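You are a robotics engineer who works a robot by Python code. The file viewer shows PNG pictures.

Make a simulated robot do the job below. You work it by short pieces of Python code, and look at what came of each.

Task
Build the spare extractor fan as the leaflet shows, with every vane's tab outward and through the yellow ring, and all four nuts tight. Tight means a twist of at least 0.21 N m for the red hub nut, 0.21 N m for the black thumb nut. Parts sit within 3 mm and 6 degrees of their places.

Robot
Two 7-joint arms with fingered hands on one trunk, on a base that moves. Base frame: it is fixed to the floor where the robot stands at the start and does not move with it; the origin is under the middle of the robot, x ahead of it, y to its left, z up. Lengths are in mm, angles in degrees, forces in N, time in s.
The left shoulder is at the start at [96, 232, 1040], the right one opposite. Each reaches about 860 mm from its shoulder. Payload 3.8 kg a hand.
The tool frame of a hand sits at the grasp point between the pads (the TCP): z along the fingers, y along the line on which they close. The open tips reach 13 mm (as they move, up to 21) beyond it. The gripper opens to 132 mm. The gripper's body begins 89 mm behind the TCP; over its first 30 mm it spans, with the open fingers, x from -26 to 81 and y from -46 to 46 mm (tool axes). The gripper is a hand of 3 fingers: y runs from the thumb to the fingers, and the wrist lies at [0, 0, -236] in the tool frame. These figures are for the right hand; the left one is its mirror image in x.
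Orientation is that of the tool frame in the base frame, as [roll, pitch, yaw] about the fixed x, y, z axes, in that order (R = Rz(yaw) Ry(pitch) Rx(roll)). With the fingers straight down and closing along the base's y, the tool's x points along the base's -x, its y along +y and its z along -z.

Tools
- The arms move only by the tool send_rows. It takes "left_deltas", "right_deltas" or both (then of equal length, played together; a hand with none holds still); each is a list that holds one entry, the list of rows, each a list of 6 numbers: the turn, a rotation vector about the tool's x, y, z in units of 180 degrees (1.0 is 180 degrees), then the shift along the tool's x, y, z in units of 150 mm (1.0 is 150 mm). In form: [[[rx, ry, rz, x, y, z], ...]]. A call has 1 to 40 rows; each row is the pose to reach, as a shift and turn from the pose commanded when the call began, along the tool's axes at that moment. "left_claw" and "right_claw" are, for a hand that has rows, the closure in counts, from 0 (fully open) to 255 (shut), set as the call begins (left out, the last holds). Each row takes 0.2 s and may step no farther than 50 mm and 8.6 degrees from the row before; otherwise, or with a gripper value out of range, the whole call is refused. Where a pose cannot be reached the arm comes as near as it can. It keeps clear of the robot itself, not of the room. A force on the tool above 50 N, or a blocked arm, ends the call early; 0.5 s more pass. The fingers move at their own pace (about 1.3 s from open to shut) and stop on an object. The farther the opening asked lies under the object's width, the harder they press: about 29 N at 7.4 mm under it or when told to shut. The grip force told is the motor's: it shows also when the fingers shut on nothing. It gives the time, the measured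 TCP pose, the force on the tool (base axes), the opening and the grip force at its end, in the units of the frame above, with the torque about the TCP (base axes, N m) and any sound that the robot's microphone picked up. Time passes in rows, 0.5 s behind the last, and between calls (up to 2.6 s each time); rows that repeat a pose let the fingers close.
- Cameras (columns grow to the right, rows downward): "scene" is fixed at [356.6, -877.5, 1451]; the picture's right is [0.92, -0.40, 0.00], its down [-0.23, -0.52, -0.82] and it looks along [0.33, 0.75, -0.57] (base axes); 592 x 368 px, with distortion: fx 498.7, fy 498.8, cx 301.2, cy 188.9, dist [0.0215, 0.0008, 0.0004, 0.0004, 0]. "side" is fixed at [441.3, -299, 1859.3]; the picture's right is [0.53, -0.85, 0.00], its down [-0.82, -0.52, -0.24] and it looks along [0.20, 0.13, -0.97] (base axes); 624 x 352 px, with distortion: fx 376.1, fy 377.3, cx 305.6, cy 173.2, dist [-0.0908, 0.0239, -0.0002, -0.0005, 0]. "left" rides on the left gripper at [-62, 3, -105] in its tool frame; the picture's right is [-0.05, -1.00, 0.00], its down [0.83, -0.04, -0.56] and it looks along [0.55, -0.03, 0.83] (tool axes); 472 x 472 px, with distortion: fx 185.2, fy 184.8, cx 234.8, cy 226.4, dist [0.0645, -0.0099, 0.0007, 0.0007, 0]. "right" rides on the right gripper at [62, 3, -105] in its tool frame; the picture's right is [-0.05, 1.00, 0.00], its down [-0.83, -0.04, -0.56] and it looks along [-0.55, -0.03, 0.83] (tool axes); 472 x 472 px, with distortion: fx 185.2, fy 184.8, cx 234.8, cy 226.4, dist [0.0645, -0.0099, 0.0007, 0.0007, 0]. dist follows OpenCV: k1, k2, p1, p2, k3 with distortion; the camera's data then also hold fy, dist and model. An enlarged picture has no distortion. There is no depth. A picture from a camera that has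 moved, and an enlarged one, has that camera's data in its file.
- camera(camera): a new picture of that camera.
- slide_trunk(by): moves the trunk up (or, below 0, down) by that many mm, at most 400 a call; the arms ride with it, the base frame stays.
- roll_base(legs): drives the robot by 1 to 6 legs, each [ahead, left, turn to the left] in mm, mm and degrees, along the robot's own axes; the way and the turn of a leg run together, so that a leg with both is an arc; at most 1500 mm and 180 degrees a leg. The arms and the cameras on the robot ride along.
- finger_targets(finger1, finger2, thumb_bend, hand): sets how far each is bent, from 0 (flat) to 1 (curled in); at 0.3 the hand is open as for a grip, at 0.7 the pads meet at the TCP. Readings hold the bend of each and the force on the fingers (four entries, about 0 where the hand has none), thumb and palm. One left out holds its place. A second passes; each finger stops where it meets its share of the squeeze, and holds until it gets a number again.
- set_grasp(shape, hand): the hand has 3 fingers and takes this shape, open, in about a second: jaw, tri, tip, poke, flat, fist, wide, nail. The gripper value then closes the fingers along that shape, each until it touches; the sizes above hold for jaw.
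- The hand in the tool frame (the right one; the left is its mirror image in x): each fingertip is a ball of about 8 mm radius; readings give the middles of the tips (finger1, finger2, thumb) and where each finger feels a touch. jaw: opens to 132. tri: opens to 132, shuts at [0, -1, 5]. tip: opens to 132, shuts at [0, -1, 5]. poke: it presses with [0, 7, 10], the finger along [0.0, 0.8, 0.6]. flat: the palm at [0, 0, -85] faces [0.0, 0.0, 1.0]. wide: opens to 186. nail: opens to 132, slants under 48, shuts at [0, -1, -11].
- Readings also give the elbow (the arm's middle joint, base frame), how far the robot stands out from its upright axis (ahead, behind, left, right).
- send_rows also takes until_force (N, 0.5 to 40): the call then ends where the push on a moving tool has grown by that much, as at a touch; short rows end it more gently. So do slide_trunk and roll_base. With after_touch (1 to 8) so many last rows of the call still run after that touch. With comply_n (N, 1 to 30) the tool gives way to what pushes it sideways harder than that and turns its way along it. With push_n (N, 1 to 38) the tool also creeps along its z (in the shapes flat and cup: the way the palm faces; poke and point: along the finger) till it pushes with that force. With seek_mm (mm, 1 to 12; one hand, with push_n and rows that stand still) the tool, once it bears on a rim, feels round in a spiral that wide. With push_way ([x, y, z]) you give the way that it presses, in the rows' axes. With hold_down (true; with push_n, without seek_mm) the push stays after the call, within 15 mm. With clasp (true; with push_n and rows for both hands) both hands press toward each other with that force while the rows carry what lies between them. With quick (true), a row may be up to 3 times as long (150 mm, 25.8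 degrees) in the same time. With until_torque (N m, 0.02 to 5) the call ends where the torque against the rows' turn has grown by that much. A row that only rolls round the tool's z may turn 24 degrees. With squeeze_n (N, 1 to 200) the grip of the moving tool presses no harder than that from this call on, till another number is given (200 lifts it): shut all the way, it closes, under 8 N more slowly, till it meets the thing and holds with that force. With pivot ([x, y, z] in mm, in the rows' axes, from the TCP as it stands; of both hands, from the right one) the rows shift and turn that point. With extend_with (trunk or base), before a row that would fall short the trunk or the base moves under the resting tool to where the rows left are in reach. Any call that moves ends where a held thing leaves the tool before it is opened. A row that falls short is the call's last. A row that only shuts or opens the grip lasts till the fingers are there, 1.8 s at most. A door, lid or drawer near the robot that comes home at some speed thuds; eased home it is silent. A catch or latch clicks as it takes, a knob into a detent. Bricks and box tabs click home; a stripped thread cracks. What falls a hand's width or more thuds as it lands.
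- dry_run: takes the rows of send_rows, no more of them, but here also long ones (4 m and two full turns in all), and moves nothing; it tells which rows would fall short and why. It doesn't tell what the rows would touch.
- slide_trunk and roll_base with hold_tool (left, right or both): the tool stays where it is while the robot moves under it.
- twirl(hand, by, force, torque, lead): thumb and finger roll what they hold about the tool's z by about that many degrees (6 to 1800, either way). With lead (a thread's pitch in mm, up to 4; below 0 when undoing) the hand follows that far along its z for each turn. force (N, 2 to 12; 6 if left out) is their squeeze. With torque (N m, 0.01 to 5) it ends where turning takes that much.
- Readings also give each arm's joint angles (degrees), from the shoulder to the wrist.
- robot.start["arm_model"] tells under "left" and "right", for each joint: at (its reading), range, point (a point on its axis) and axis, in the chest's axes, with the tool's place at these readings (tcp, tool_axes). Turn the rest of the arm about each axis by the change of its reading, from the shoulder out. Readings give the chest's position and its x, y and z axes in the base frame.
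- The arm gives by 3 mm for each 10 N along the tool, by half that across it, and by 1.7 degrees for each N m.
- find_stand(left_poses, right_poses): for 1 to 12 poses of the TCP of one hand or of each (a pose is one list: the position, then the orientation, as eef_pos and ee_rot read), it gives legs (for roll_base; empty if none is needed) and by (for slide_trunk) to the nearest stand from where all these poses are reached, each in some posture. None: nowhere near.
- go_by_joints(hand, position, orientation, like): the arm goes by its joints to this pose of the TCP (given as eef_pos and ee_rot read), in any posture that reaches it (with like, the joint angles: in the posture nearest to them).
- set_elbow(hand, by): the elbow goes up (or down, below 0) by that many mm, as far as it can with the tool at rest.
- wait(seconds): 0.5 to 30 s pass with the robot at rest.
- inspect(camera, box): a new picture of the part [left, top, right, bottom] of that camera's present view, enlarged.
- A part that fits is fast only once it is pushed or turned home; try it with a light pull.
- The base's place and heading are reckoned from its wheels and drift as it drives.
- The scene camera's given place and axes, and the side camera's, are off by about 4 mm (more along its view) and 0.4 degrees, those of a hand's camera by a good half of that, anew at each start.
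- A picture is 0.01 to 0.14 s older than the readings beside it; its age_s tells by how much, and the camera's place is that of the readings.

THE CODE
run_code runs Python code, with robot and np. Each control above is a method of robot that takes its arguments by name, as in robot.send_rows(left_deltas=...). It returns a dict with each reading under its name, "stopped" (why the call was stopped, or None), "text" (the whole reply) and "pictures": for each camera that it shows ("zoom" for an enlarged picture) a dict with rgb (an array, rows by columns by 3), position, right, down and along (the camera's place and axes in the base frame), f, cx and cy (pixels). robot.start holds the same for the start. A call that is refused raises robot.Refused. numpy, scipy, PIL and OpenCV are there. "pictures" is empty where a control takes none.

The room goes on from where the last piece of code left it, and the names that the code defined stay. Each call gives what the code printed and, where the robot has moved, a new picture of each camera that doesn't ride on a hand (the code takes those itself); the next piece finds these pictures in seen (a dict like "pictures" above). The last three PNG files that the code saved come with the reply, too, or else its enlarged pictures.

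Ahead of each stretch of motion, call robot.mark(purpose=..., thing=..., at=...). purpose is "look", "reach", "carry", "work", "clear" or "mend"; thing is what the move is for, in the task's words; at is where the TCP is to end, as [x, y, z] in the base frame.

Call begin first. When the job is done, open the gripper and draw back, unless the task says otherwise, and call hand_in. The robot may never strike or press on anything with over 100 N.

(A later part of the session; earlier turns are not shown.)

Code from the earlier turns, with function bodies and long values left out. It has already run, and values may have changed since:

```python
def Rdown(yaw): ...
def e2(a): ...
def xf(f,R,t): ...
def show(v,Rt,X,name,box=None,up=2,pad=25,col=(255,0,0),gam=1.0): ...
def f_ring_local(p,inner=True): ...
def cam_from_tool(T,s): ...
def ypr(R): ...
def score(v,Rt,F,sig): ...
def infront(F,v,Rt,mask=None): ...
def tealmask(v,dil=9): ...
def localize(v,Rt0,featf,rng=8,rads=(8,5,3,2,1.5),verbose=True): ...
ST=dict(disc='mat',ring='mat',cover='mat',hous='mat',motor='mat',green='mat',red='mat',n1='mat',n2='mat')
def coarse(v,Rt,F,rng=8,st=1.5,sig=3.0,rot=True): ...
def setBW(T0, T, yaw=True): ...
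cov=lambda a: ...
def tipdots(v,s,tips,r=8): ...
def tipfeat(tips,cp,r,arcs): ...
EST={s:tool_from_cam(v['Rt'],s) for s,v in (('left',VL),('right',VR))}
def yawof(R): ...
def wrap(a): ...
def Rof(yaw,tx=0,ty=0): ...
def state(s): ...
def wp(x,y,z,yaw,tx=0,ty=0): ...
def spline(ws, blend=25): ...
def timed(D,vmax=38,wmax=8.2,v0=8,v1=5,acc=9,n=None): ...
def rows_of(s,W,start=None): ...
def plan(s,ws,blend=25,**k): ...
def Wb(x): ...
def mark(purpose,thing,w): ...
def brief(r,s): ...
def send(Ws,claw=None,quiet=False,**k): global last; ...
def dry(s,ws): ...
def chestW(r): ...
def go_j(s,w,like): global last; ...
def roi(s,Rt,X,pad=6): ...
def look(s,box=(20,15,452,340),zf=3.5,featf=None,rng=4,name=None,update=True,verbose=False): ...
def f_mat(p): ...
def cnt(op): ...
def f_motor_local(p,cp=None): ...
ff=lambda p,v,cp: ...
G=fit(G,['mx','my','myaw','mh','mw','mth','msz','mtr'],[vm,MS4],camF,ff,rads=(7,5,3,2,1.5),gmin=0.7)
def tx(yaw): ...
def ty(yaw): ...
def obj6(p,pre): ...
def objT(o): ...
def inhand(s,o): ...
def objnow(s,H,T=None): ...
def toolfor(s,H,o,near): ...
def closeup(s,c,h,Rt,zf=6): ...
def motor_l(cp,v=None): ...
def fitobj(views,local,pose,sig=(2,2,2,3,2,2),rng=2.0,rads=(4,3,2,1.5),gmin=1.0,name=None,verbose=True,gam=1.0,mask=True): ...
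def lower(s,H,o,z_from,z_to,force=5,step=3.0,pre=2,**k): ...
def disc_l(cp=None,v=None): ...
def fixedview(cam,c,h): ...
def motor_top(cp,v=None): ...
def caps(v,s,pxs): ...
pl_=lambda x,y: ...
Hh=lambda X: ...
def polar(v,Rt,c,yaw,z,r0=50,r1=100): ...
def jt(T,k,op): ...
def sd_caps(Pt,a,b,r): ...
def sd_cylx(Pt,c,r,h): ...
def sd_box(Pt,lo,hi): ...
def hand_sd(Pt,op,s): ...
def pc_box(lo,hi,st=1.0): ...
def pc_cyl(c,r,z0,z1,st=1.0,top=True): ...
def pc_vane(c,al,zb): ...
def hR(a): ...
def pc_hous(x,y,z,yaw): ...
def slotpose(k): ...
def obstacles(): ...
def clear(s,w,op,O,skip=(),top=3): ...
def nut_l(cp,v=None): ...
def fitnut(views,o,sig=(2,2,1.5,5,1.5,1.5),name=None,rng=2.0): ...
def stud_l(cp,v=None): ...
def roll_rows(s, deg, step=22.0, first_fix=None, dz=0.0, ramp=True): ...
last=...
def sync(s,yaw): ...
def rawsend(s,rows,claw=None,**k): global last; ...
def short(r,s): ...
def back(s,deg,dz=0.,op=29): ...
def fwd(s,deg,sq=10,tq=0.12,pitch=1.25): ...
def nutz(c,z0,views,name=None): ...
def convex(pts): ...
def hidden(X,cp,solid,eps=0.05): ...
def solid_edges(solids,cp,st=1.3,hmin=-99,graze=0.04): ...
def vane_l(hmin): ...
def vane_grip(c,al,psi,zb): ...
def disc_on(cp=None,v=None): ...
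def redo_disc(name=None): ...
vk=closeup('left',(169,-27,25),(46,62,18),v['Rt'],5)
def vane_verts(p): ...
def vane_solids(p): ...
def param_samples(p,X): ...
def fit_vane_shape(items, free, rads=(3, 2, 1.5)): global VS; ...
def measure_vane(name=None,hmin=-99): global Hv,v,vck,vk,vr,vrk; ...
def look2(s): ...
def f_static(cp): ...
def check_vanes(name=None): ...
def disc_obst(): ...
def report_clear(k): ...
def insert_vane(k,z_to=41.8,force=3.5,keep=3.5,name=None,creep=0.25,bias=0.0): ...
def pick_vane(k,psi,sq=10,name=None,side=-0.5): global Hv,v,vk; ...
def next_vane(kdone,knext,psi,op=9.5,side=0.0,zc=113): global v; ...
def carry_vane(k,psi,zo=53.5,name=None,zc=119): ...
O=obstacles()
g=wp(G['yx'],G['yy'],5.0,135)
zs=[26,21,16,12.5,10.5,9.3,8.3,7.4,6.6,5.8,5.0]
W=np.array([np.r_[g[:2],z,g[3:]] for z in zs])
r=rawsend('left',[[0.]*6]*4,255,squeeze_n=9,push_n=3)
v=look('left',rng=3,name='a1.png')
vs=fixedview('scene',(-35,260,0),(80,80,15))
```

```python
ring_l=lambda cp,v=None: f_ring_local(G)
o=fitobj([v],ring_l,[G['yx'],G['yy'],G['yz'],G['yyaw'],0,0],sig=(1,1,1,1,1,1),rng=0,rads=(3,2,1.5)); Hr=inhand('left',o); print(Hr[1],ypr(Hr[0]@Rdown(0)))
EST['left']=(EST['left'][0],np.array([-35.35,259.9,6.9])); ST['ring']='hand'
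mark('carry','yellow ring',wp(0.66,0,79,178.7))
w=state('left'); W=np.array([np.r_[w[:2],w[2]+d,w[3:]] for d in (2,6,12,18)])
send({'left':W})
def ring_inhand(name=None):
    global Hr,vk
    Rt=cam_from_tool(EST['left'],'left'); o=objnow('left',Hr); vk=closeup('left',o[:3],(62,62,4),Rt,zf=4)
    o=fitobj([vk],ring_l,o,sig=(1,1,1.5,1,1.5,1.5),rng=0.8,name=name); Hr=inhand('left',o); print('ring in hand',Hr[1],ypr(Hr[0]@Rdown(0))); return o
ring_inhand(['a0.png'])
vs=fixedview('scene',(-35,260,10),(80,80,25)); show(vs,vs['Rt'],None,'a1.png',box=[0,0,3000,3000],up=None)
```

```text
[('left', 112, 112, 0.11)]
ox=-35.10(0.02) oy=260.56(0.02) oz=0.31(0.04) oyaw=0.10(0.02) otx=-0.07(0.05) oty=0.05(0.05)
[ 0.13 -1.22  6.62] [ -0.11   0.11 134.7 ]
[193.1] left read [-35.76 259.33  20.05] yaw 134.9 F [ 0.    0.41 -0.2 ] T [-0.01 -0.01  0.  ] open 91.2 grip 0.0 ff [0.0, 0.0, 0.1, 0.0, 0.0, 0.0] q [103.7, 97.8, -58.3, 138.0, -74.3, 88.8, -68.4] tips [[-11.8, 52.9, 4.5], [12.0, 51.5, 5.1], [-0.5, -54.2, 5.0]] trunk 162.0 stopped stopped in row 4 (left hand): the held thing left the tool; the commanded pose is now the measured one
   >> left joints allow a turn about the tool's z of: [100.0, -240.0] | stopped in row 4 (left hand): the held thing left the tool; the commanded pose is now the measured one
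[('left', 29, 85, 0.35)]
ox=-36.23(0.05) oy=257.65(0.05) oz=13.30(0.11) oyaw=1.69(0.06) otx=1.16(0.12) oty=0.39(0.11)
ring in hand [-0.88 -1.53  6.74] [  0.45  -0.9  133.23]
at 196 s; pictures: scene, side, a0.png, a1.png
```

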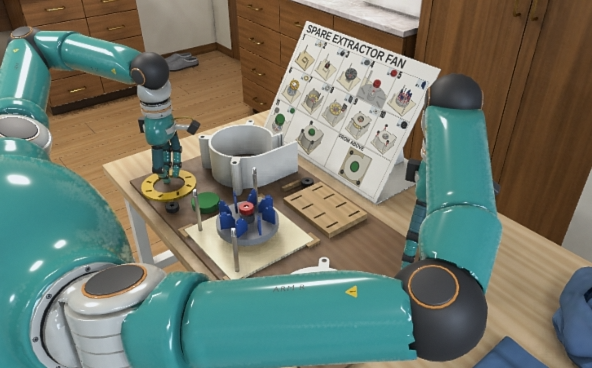

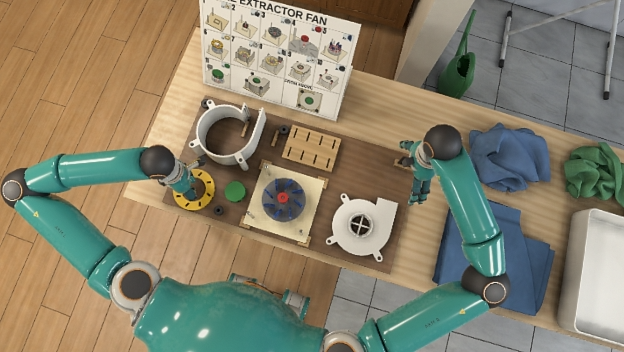

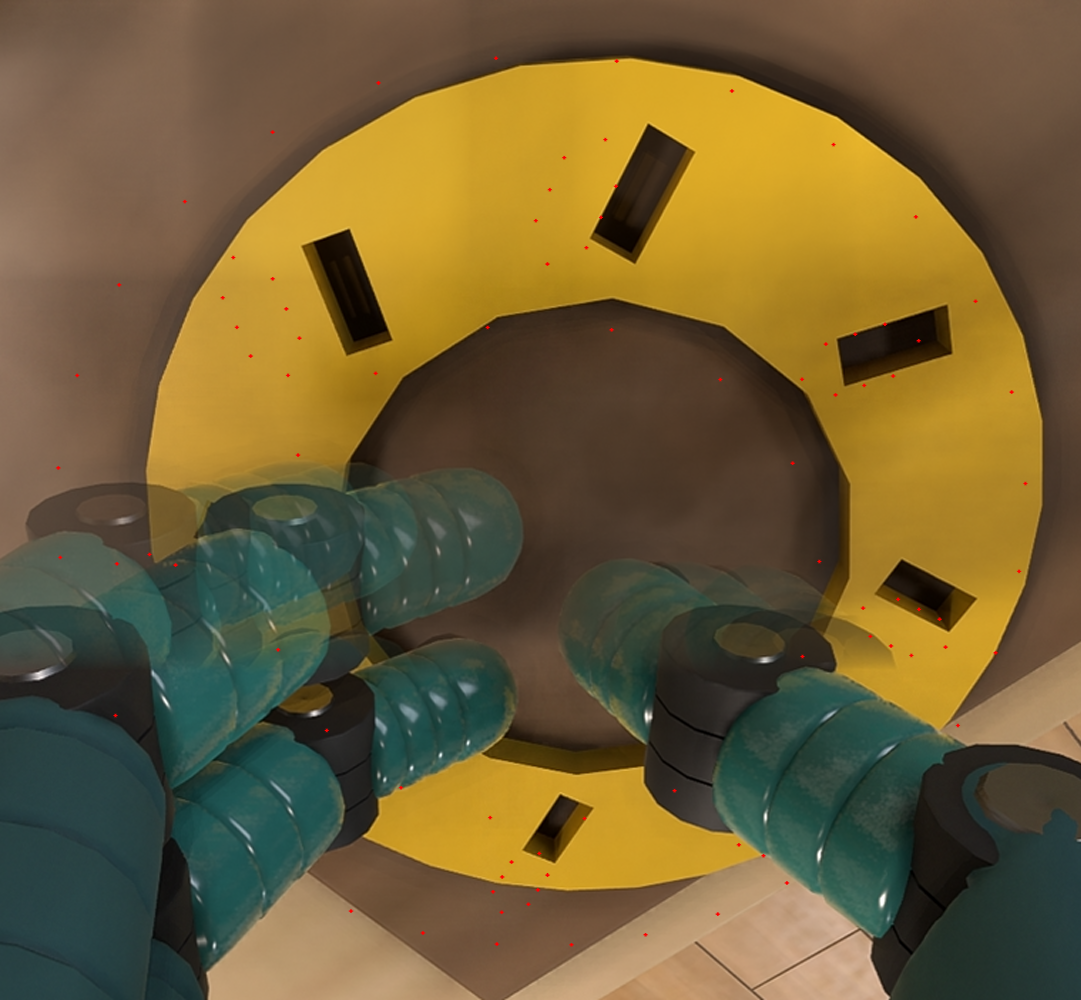

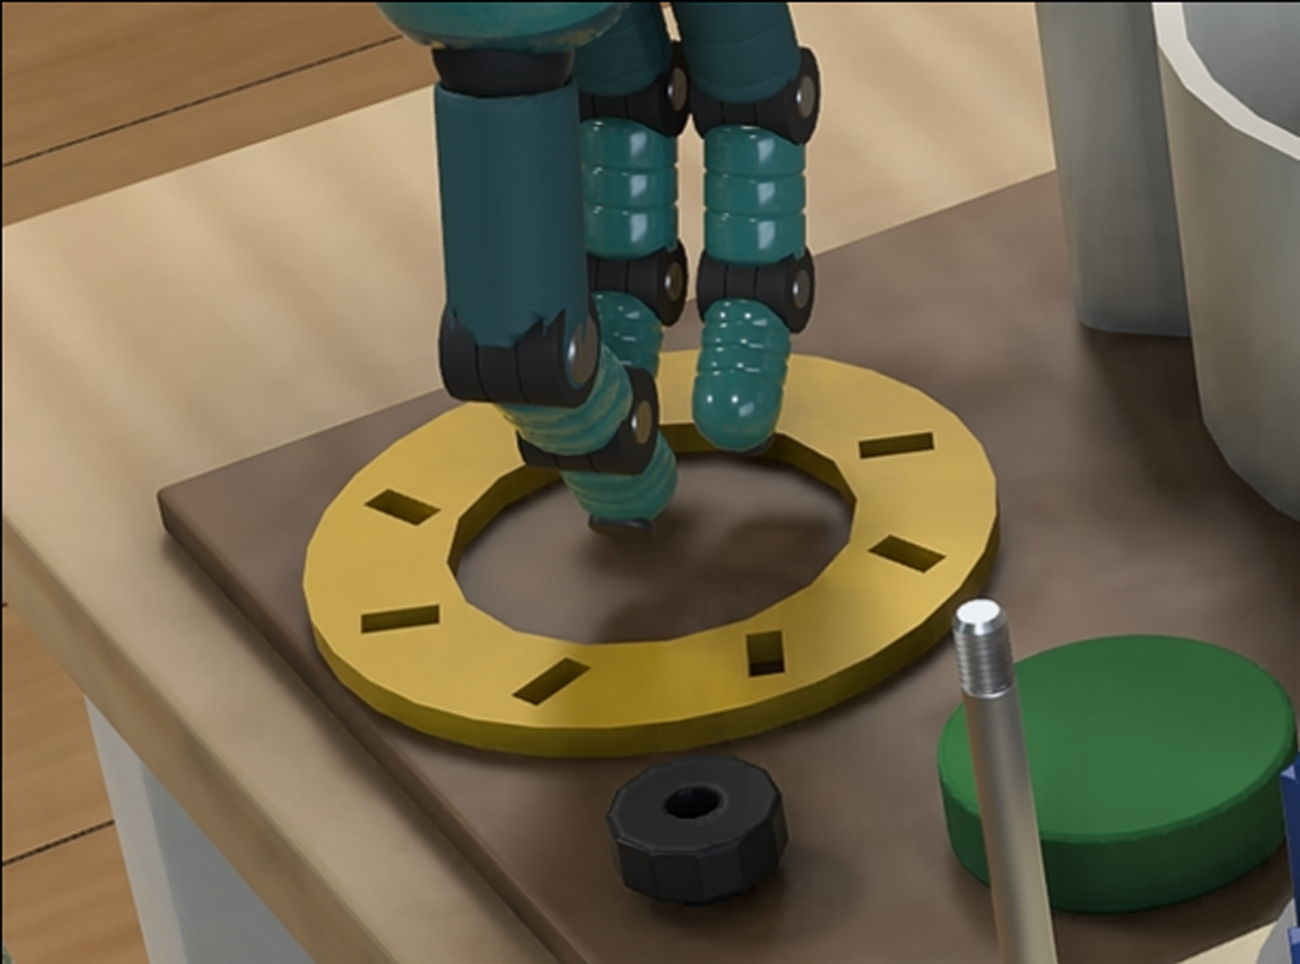

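```python
vsd=fixedview('side',(-42,253,0),(75,75,5)); vsc=fixedview('scene',(-42,253,0),(75,75,5))
best=[]
for a in np.arange(-56,-34,1.):
    for b in np.arange(240,262,1.):
        for yw in (-4,-2,0,2,4):
            R,t=objT([a,b,0.3,yw,0,0]); best.append((score(vsc,vsc['Rt'],xf(f_ring_local(G),R,t),3.0),a,b,yw))
_,a,b,yw=max(best); print(a,b,yw)
o=fitobj([vsc,vsd],ring_l,[a,b,0.3,yw,0,0],sig=(1,1,.2,2,.2,.2),rng=1.2,name=['a0.png',None])
G.update(yx=o[0],yy=o[1],yyaw=o[3]); ST['ring']='mat'
v=look('left',rng=3,name='a1.png'); print(last['left_shape'])
```

```text
-41.0 254.0 0
[('scene', 93, 98, 0.05), ('side', 91, 93, 0.05)]
ox=-41.16(0.03) oy=254.00(0.05) oz=0.26(0.05) oyaw=0.56(0.04) otx=0.03(0.05) oty=-0.03(0.05)
left seen [-35.58 260.01  19.63 134.96   0.18  -0.14] d_cmd [ 0.18  0.68 -0.42  0.04 -0.03 -0.21] d_read [ 0.18  0.68 -0.42] n=113 inl=0.78 sd=[0.05 0.04 0.02 0.1  0.13 0.07]
tip
at 196 s; pictures: a0.png, a1.png
```

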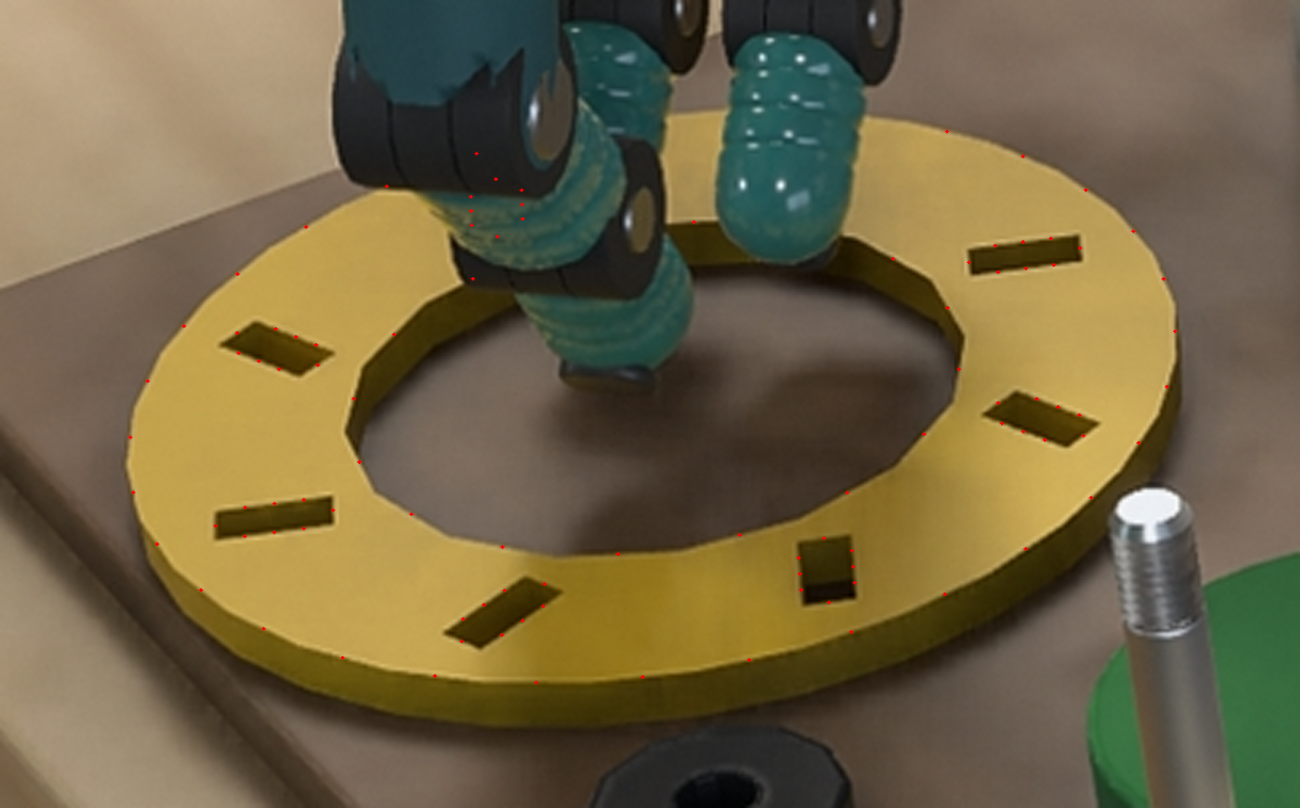

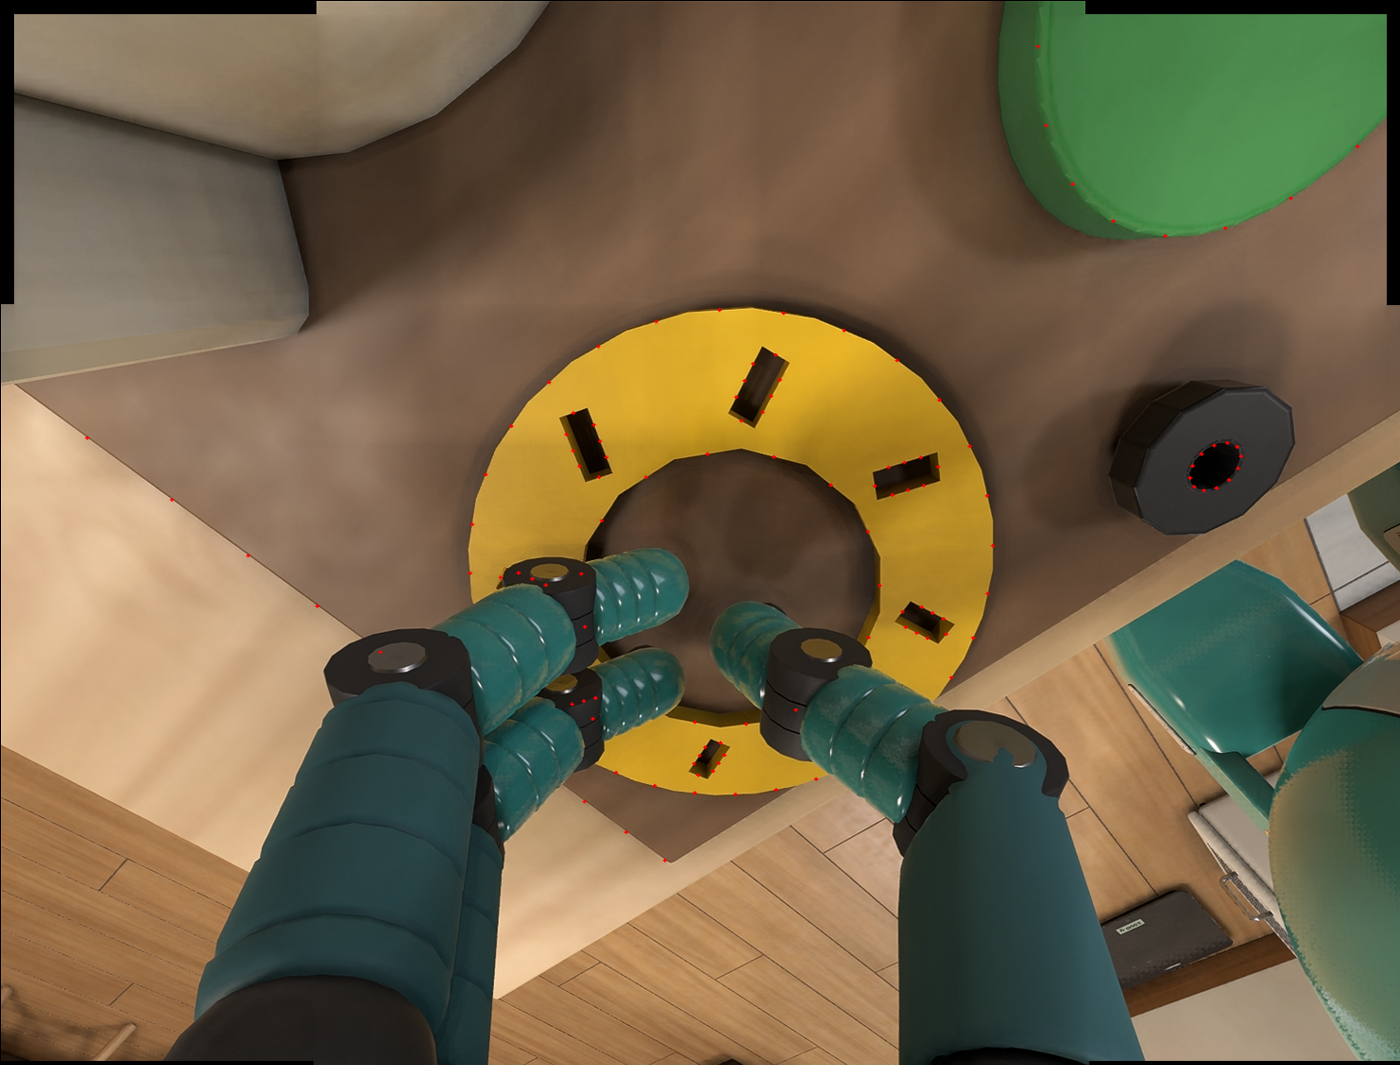

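```python
al=67.5+G['yyaw']; psi=al+90; c=np.array([G['yx'],G['yy'],0])+e2(al)*46.2
mark('mend','yellow ring',wp(c[0],c[1],0,psi))
w=state('left')
send({'left':plan('left',[wp(c[0],c[1],28,psi)],v0=8,v1=5,acc=9)},claw={'left':cnt(40)},quiet=True)
last=robot.set_grasp(shape='nail',hand='left'); brief(last,'left')
W=np.array([wp(c[0],c[1],z,psi) for z in (27,26,24.5,23,21.5,20)])
send({'left':W},claw={'left':cnt(35)})
v=look('left',rng=3,name='a1.png')
vs=fixedview('scene',(c[0],c[1],25),(50,50,30)); show(vs,vs['Rt'],None,'a0.png',box=[0,0,3000,3000],up=None)
vr=look2('right'); vq=closeup('right',(c[0],c[1],25),(50,50,30),vr['Rt']); show(vq,vq['Rt'],None,'a2.png',box=[0,0,3000,3000],up=None)
```

```text
[198.7] left read [-24.18 296.82  26.75] yaw 157.6 F [ 0.45  0.92 -0.8 ] T [-0.01  0.   -0.01] open 131.7 grip 0.1 ff [0.1, 0.0, 0.0, 0.0, 0.0, 0.0] q [101.7, 104.0, -58.0, 133.8, -72.9, 88.1, -55.7] tips [[-11.6, 71.9, 5.9], [12.9, 72.3, 6.3], [0.2, -73.7, 5.8]] trunk 162.0 stopped None
[200.4] left read [-25.07 295.4   20.05] yaw 157.6 F [-1.08  0.59  0.6 ] T [-0.02  0.03 -0.02] open 49.7 grip 0.0 ff [0.1, 0.1, 0.0, 0.0, 0.0, 0.0] q [100.8, 103.8, -58.4, 134.3, -73.9, 87.1, -55.4] tips [[-12.2, 26.9, -10.4], [11.8, 28.0, -11.0], [-0.3, -34.3, -7.6]] trunk 162.0 stopped None
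   >> left joints allow a turn about the tool's z of: [110.0, -220.0]
left seen [-24.25 296.79  20.11 157.78  -0.1    0.11] d_cmd [-0.35 -0.06  0.11 -0.27 -0.1   0.11] d_read [0.82 1.39 0.07] n=129 inl=0.90 sd=[0.04 0.04 0.02 0.09 0.11 0.07]
right seen [ 150.17 -291.32  101.71  296.77    0.3     0.06] d_cmd [ 0.05 -0.05  0.   -0.01  0.   -0.01] d_read [-1.42  0.1   0.86] n=344 inl=0.67 sd=[0.01 0.02 0.01 0.1  0.06 0.08]
at 201 s; pictures: scene, side, a1.png, a0.png, a2.png
```

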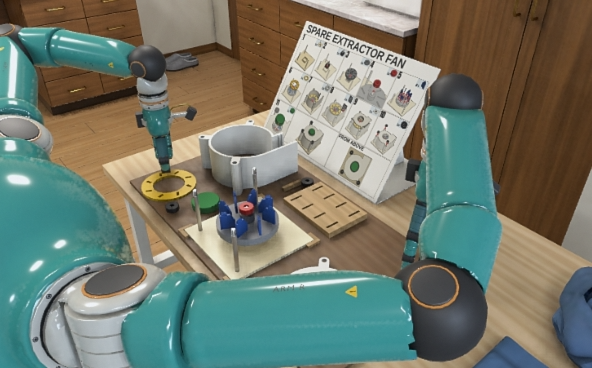

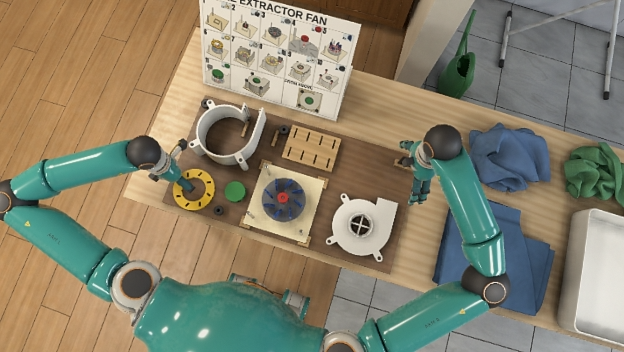

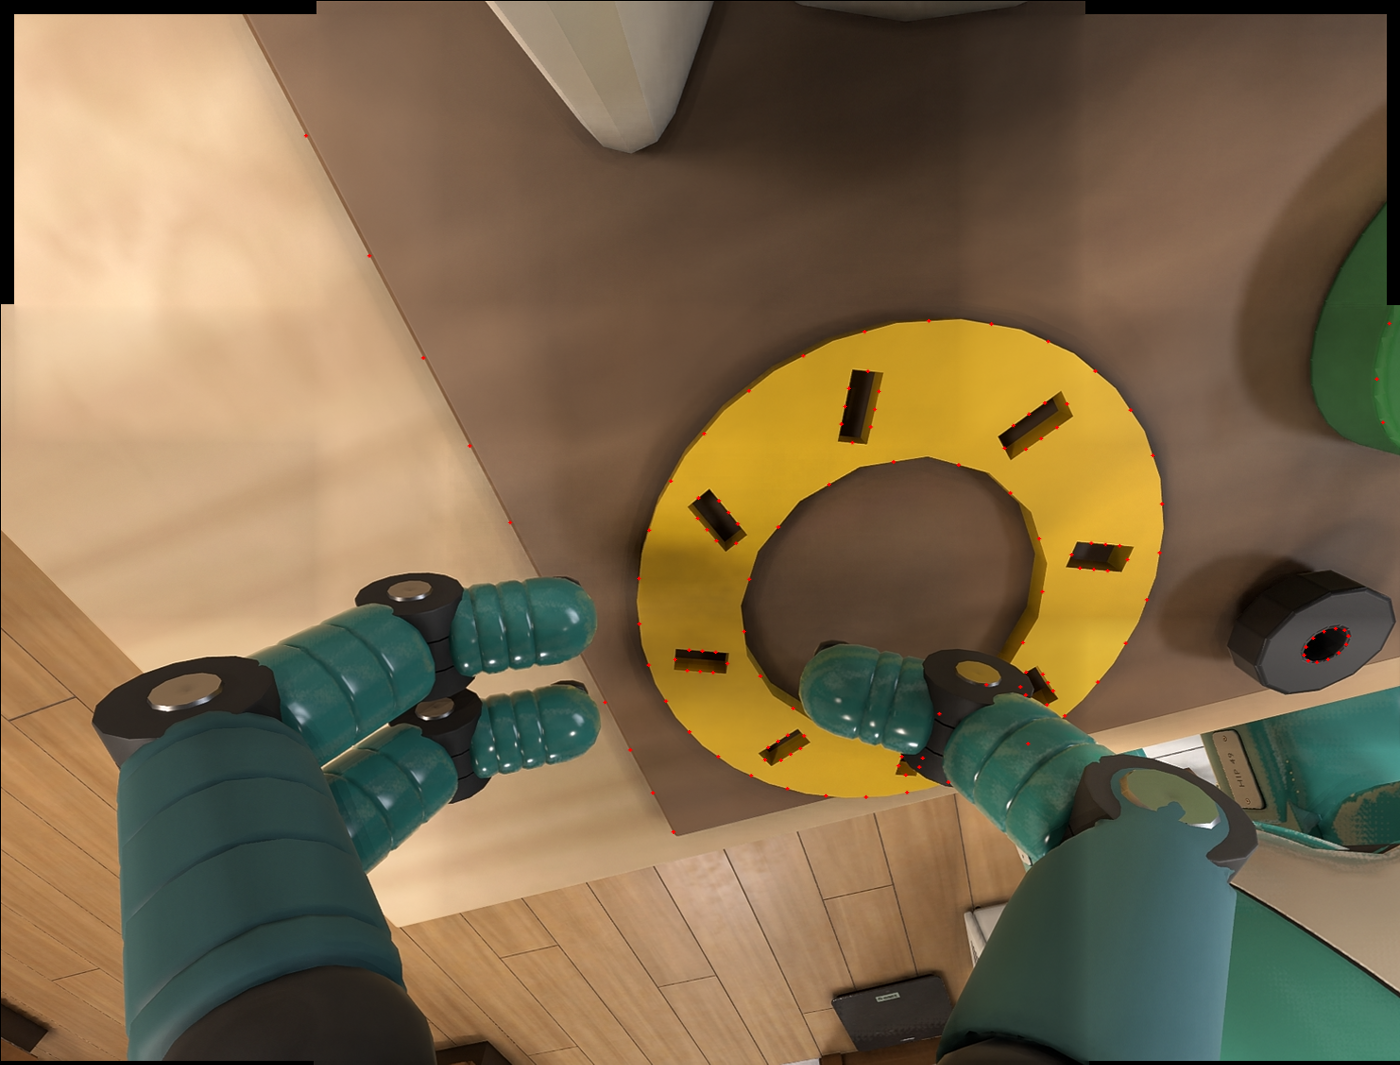

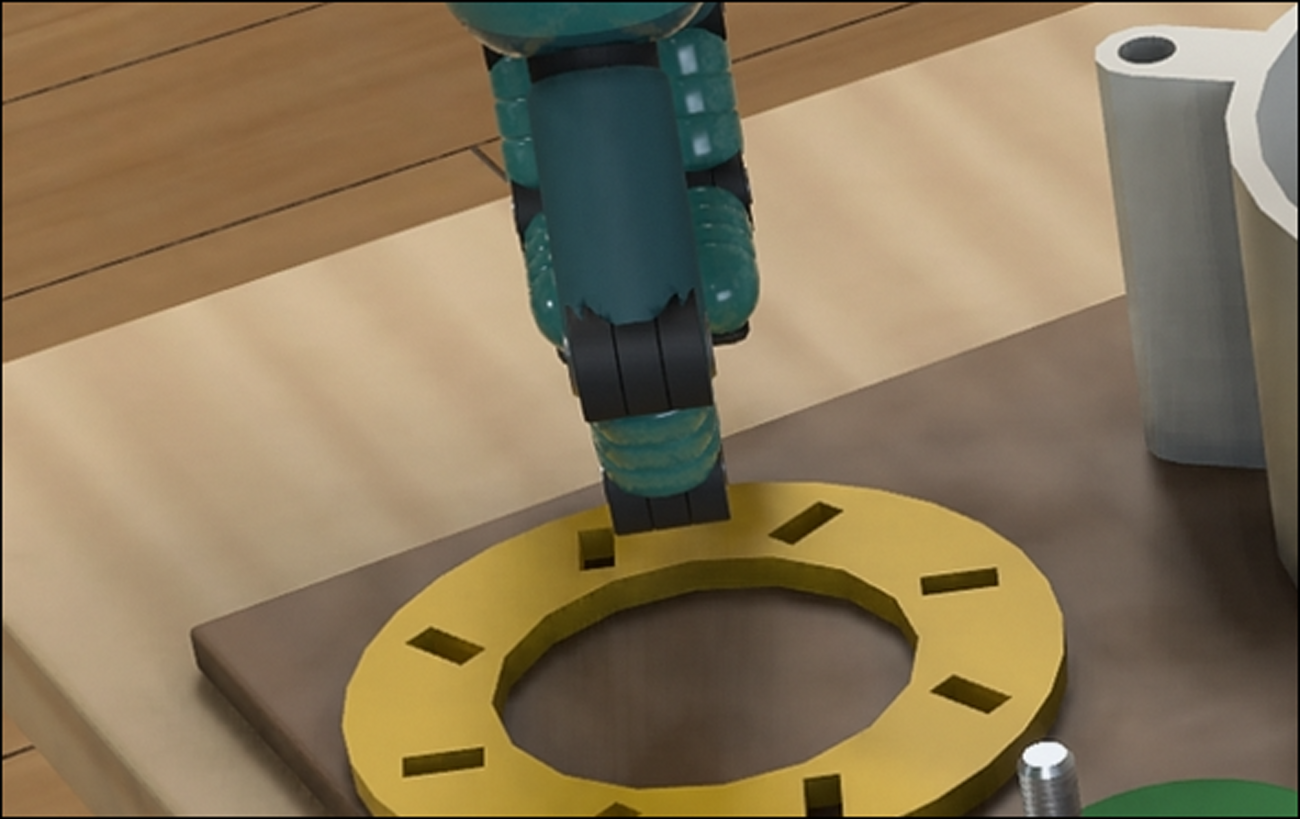

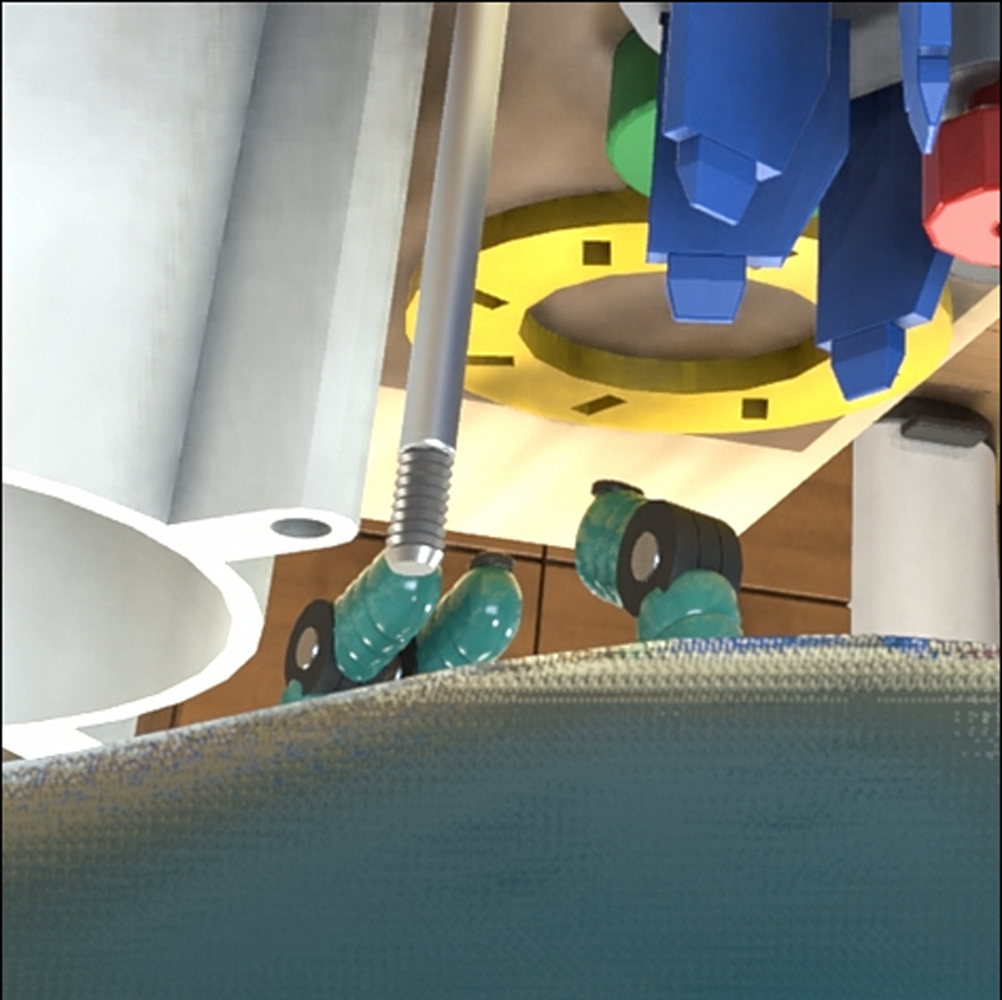

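```python
r=robot.camera(camera='left'); print(r['text'][:1500])
R,t=EST['left']
vk=closeup('left',t+R@[0,0,-10],(45,55,15),v['Rt'],zf=6); show(vk,vk['Rt'],None,'a0.png',box=[0,0,3000,3000],up=None,gam=0.6)
vq=closeup('right',t+R@[0,-5,-10],(25,45,20),vr['Rt']); show(vq,vq['Rt'],None,'a2.png',box=[0,0,3000,3000],up=None,gam=0.7)
```

```text
taken
at 201 s; pictures: a0.png, a2.png
```

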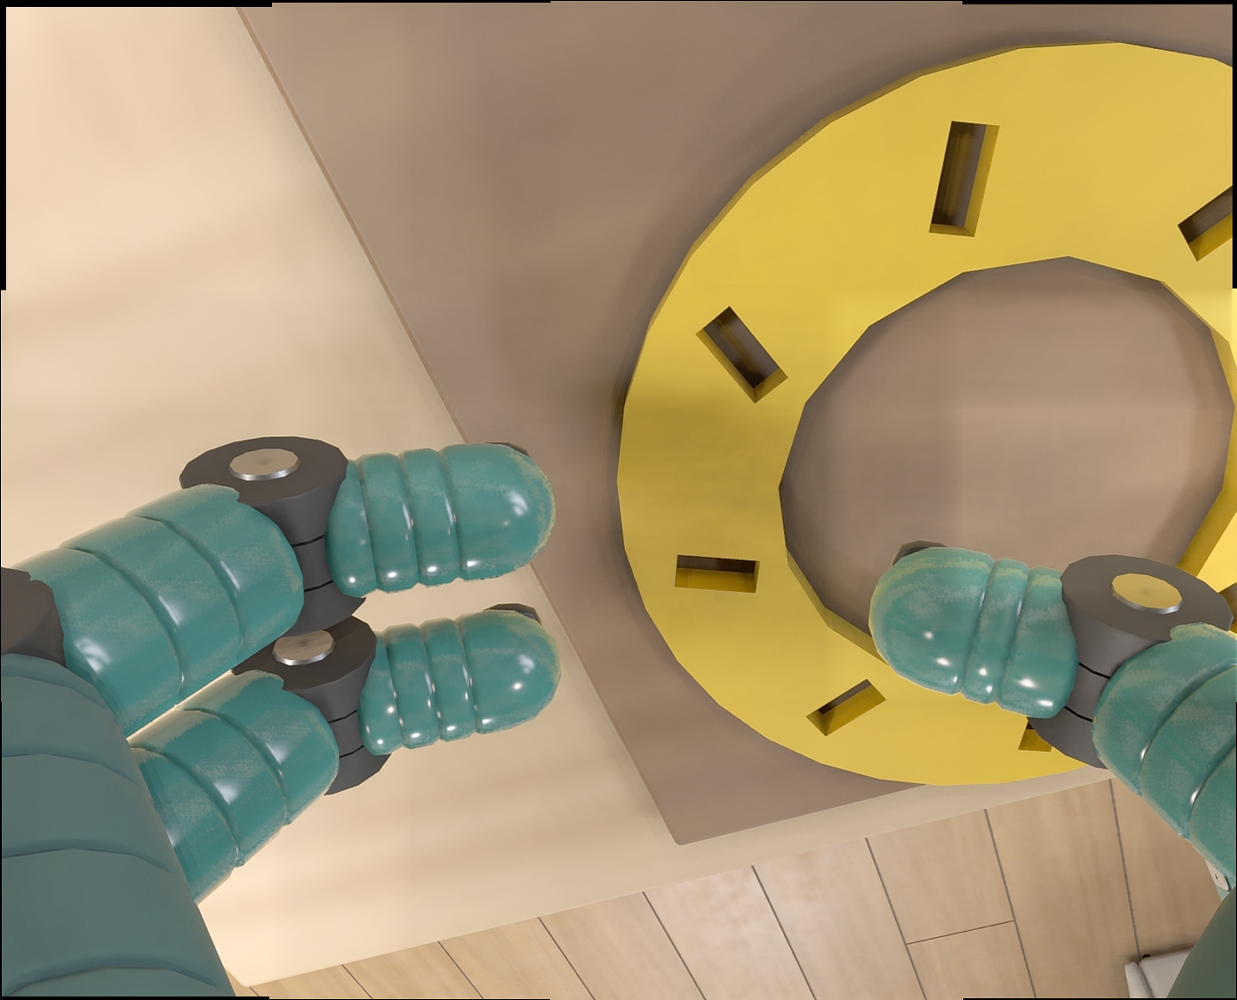

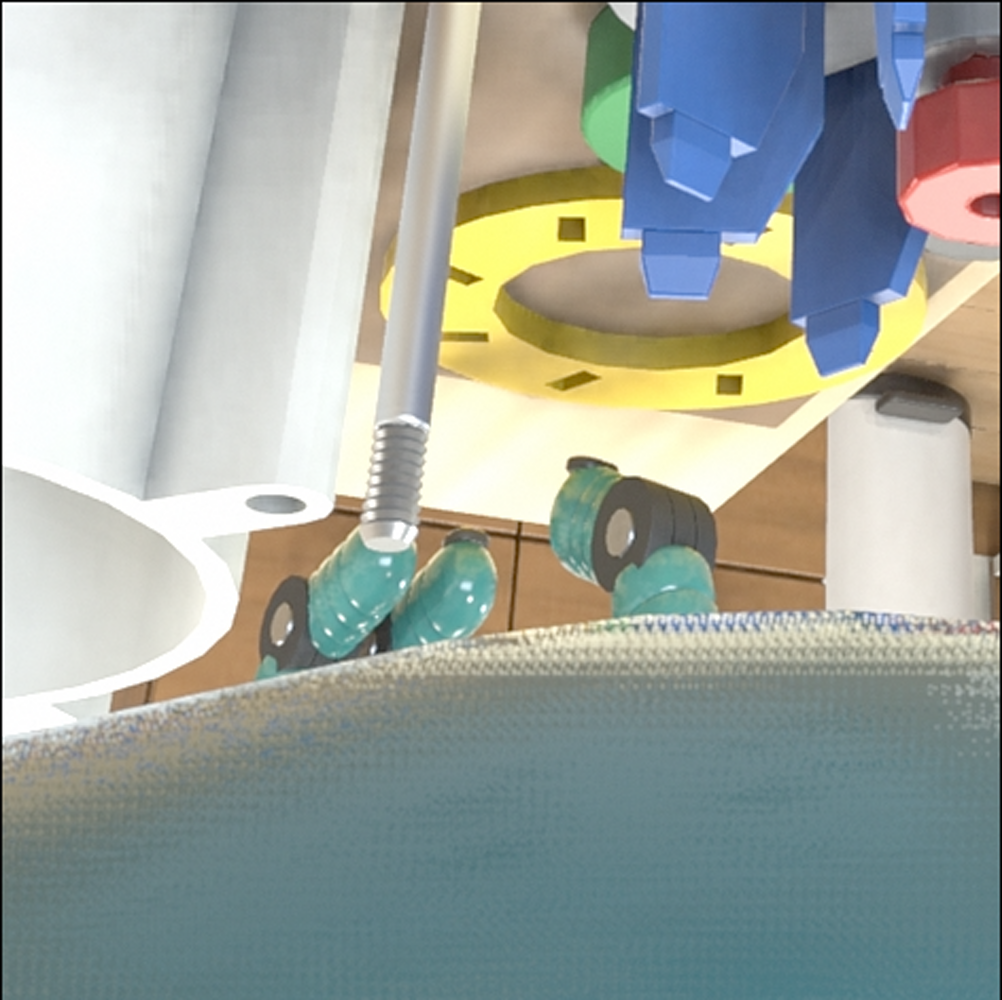

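```python
g=wp(c[0],c[1],0,psi); g[:3]+=2.4*ty(psi)
W=np.array([np.r_[g[:2],z,g[3:]] for z in (16,11,7,5)])
send({'left':W},claw={'left':cnt(26)})
print(last['text'])
v=look('left',rng=2)
R,t=EST['left']; vk=closeup('left',t+R@[0,0,-5],(45,50,12),v['Rt'],zf=6); show(vk,vk['Rt'],None,'a0.png',box=[0,0,3000,3000],up=None,gam=0.6)
vq=closeup('right',t+R@[0,-5,-10],(25,45,20),vr['Rt']); show(vq,vq['Rt'],None,'a2.png',box=[0,0,3000,3000],up=None,gam=0.7)
```

```text
[201.9] left read [-23.49 300.26   3.75] yaw 158.2 F [-0.12 -0.07 -0.5 ] T [-0.    0.03 -0.03] open 25.7 grip 0.0 ff [0.0, 0.1, 0.1, 0.0, 0.2, 0.0] q [98.6, 103.9, -59.5, 134.6, -76.2, 84.8, -55.3] tips [[-12.4, 19.3, -12.6], [10.7, 18.5, -12.1], [0.2, -21.0, -12.9]] trunk 162.0 stopped None
   >> left joints allow a turn about the tool's z of: [110.0, -220.0]
clock: 201.9
left_eef_pos: [455.1, 131.3, 839.4]
left_ee_rot: [-179.8, 0.1, 172.9]
left_wrist_force: [-0.1, -0.1, -0.5]
left_torque: [-0.01, 0.03, -0.03]
left_opening: 25.7
left_finger_force: 0.0
left_shape: nail
left_bend: [0.69, 0.69, 0.52]
left_finger forces: [0.0, 0.1, 0.1, 0.0, 0.2, 0.0]
left_fingertips: [[-12.4, 19.3, -12.6], [10.7, 18.5, -12.1], [0.2, -21.0, -12.9]]
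left_joint angles: [98.6, 103.9, -59.5, 134.6, -76.2, 84.8, -55.3]
left_elbow: [214.5, 308.6, 1095.0]
right_eef_pos: [774.4, -396.7, 936.6]
right_ee_rot: [-179.8, 0.4, -48.6]
right_wrist_force: [-0.5, -0.1, 0.3]
right_torque: [-0.01, 0.01, 0.01]
right_opening: 131.4
right_finger_force: 0.0
right_shape: jaw
right_bend: [0.3, 0.3, 0.3]
right_finger forces: [0.1, 0.0, 0.0, 0.0, 0.0, 0.0]
right_fingertips: [[12.6, 74.6, 5.4], [-12.6, 72.4, 5.6], [-0.3, -76.2, 4.0]]
right_joint angles: [116.8, 77.7, -61.8, 90.7, -79.1, 105.3, 16.2]
right_elbow: [598.5, -623.3, 1089.9]
left joints allow a turn about the tool's z of: [110.0, -220.0]
trunk travel left (down, up): [-320.0, 162.0]
robot x, y, heading: [169.2, -262.8, 14.8]
stands out: [631.0, 285.0, 608.0, 531.0]
chest position: [217.9, -248.0, 1020.2]
chest axes: [[0.8254, 0.2223, -0.519], [-0.2601, 0.9656, 0.0], [0.5011, 0.135, 0.8548]]
left seen [-23.29 299.37   4.49 158.29  -0.15   0.11] d_cmd [-0.29  0.29 -0.51  0.24 -0.15  0.11] d_read [ 0.2  -0.89  0.74] n=122 inl=0.92 sd=[0.04 0.03 0.02 0.07 0.09 0.06]
at 202 s; pictures: scene, side, a0.png, a2.png
```

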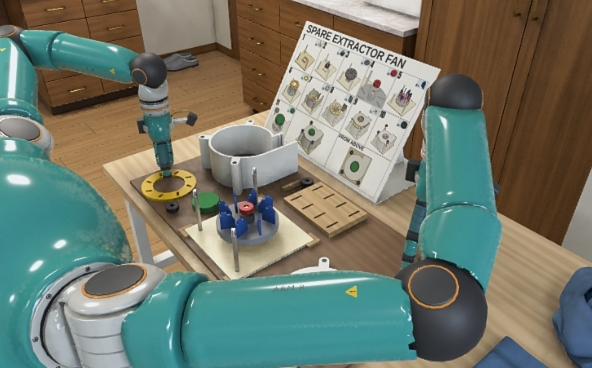

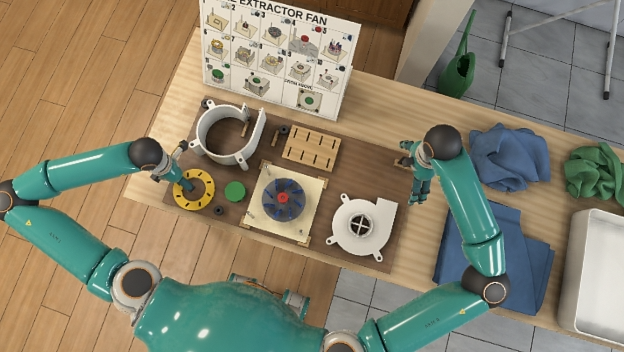

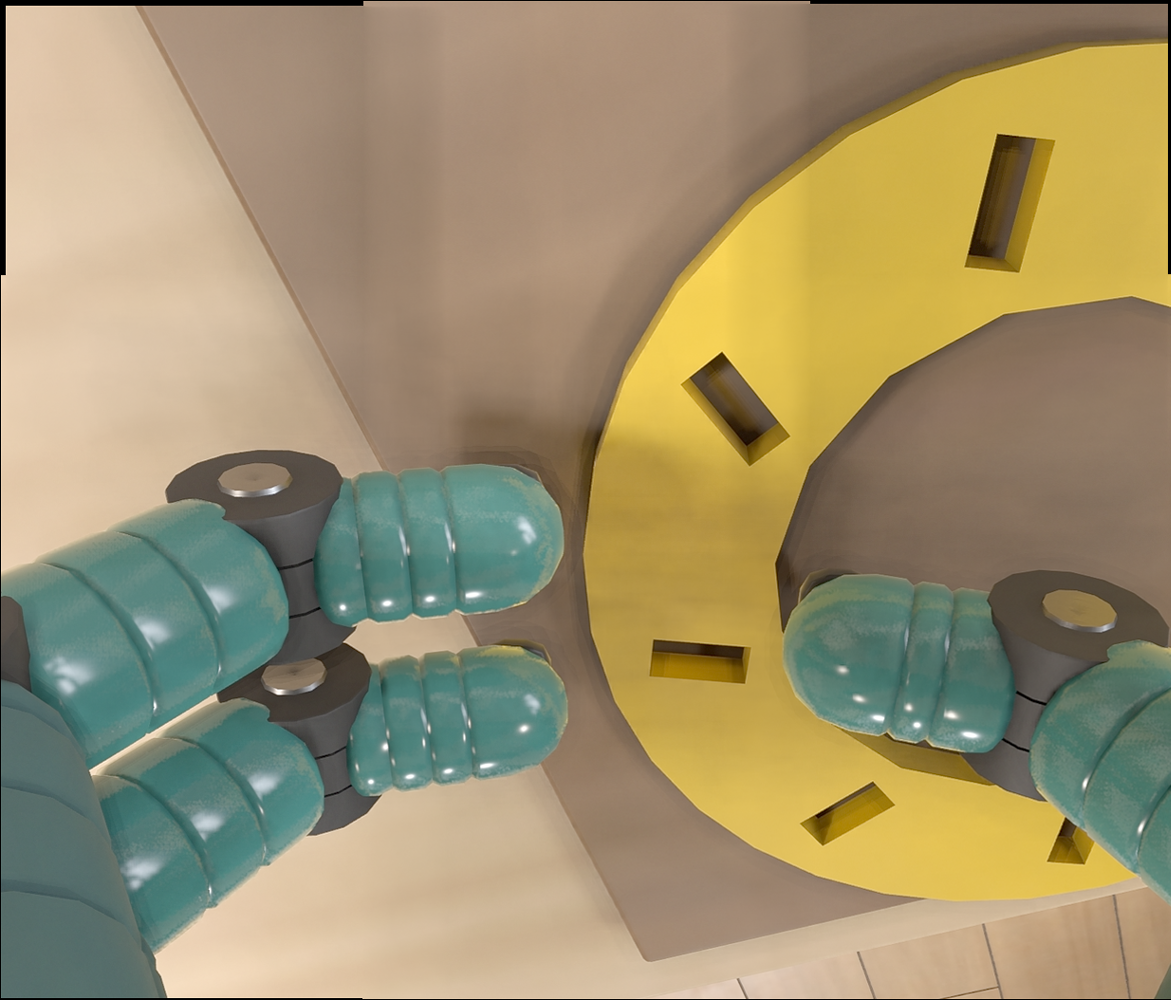

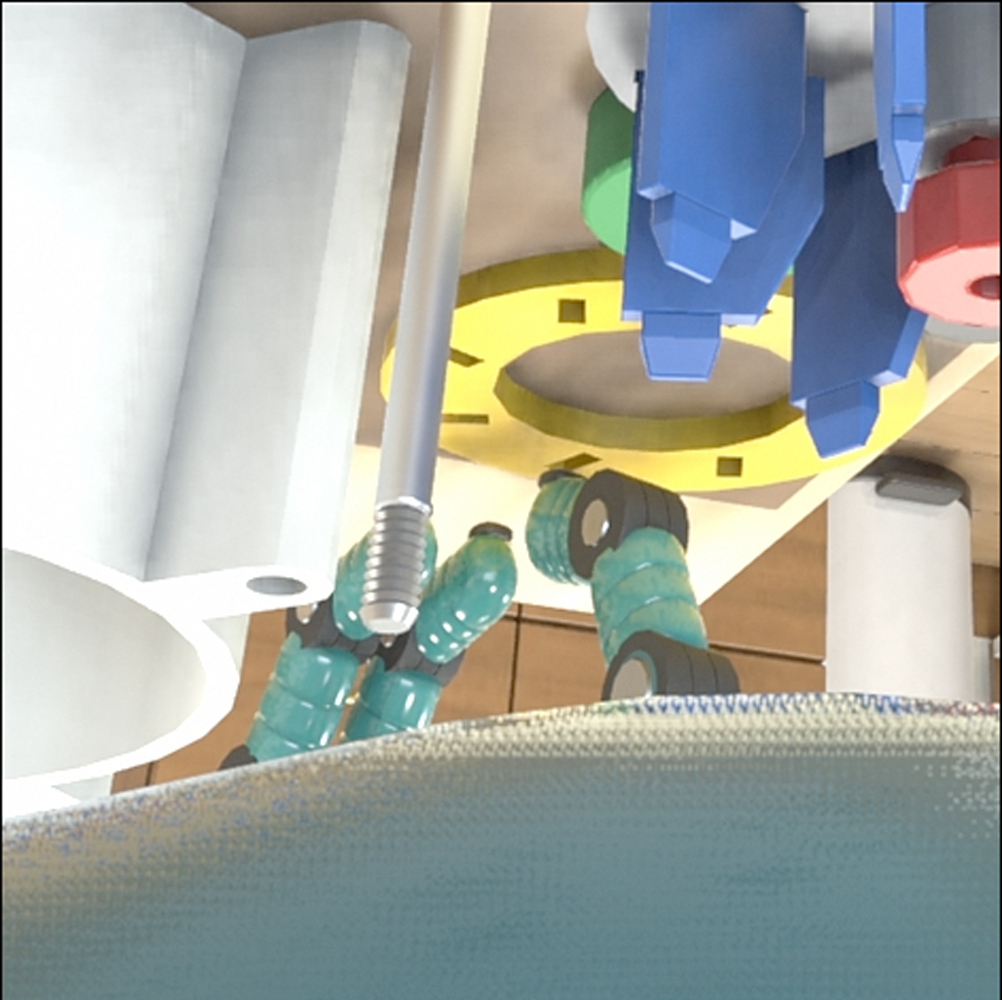

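```python
c=np.array([G['yx'],G['yy'],0])+e2(al)*46.9; g=wp(c[0],c[1],0,psi)
W=np.array([np.r_[g[:2],z,g[3:]] for z in (3.5,1.5,-1,-3.5,-5.5,-7,-8,-9,-10,-11,-12)])
send({'left':W},claw={'left':cnt(33)},until_force=3)
v=look('left',rng=2)
R,t=EST['left']; vk=closeup('left',t+R@[0,0,-5],(45,50,12),v['Rt'],zf=6); show(vk,vk['Rt'],None,'a0.png',box=[0,0,3000,3000],up=None,gam=0.6)
vq=closeup('right',t+R@[0,-5,-10],(25,45,20),vr['Rt']); show(vq,vq['Rt'],None,'a2.png',box=[0,0,3000,3000],up=None,gam=0.7)
```

```text
[204.7] left read [-21.99 297.28  -9.05] yaw 158.2 F [-0.66 -0.55  0.8 ] T [ 0.04 -0.    0.  ] open 31.4 grip 0.0 ff [0.4, 0.7, 0.0, 0.1, 0.0, 0.0] q [96.9, 103.1, -60.2, 135.1, -78.4, 83.2, -54.5] tips [[-11.4, 24.0, -10.4], [12.0, 23.6, -10.4], [0.3, -24.6, -12.1]] trunk 161.0 stopped stopped in row 11 (left hand): the force on the tool changed by as much as was asked; the commanded pose now lies on the row's line, as far along as the tool got
   >> left joints allow a turn about the tool's z of: [110.0, -220.0] | stopped in row 11 (left hand): the force on the tool changed by as much as was asked; the commanded pose now lies on the row's line, as far along as the tool got
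left seen [-23.04 297.86  -9.09 158.29  -0.05   0.04] d_cmd [-1.05  0.58 -0.04  0.07  0.08  0.09] d_read [-1.05  0.58 -0.04] n=120 inl=0.91 sd=[0.03 0.04 0.02 0.05 0.09 0.05]
at 205 s; pictures: scene, side, a0.png, a2.png
```

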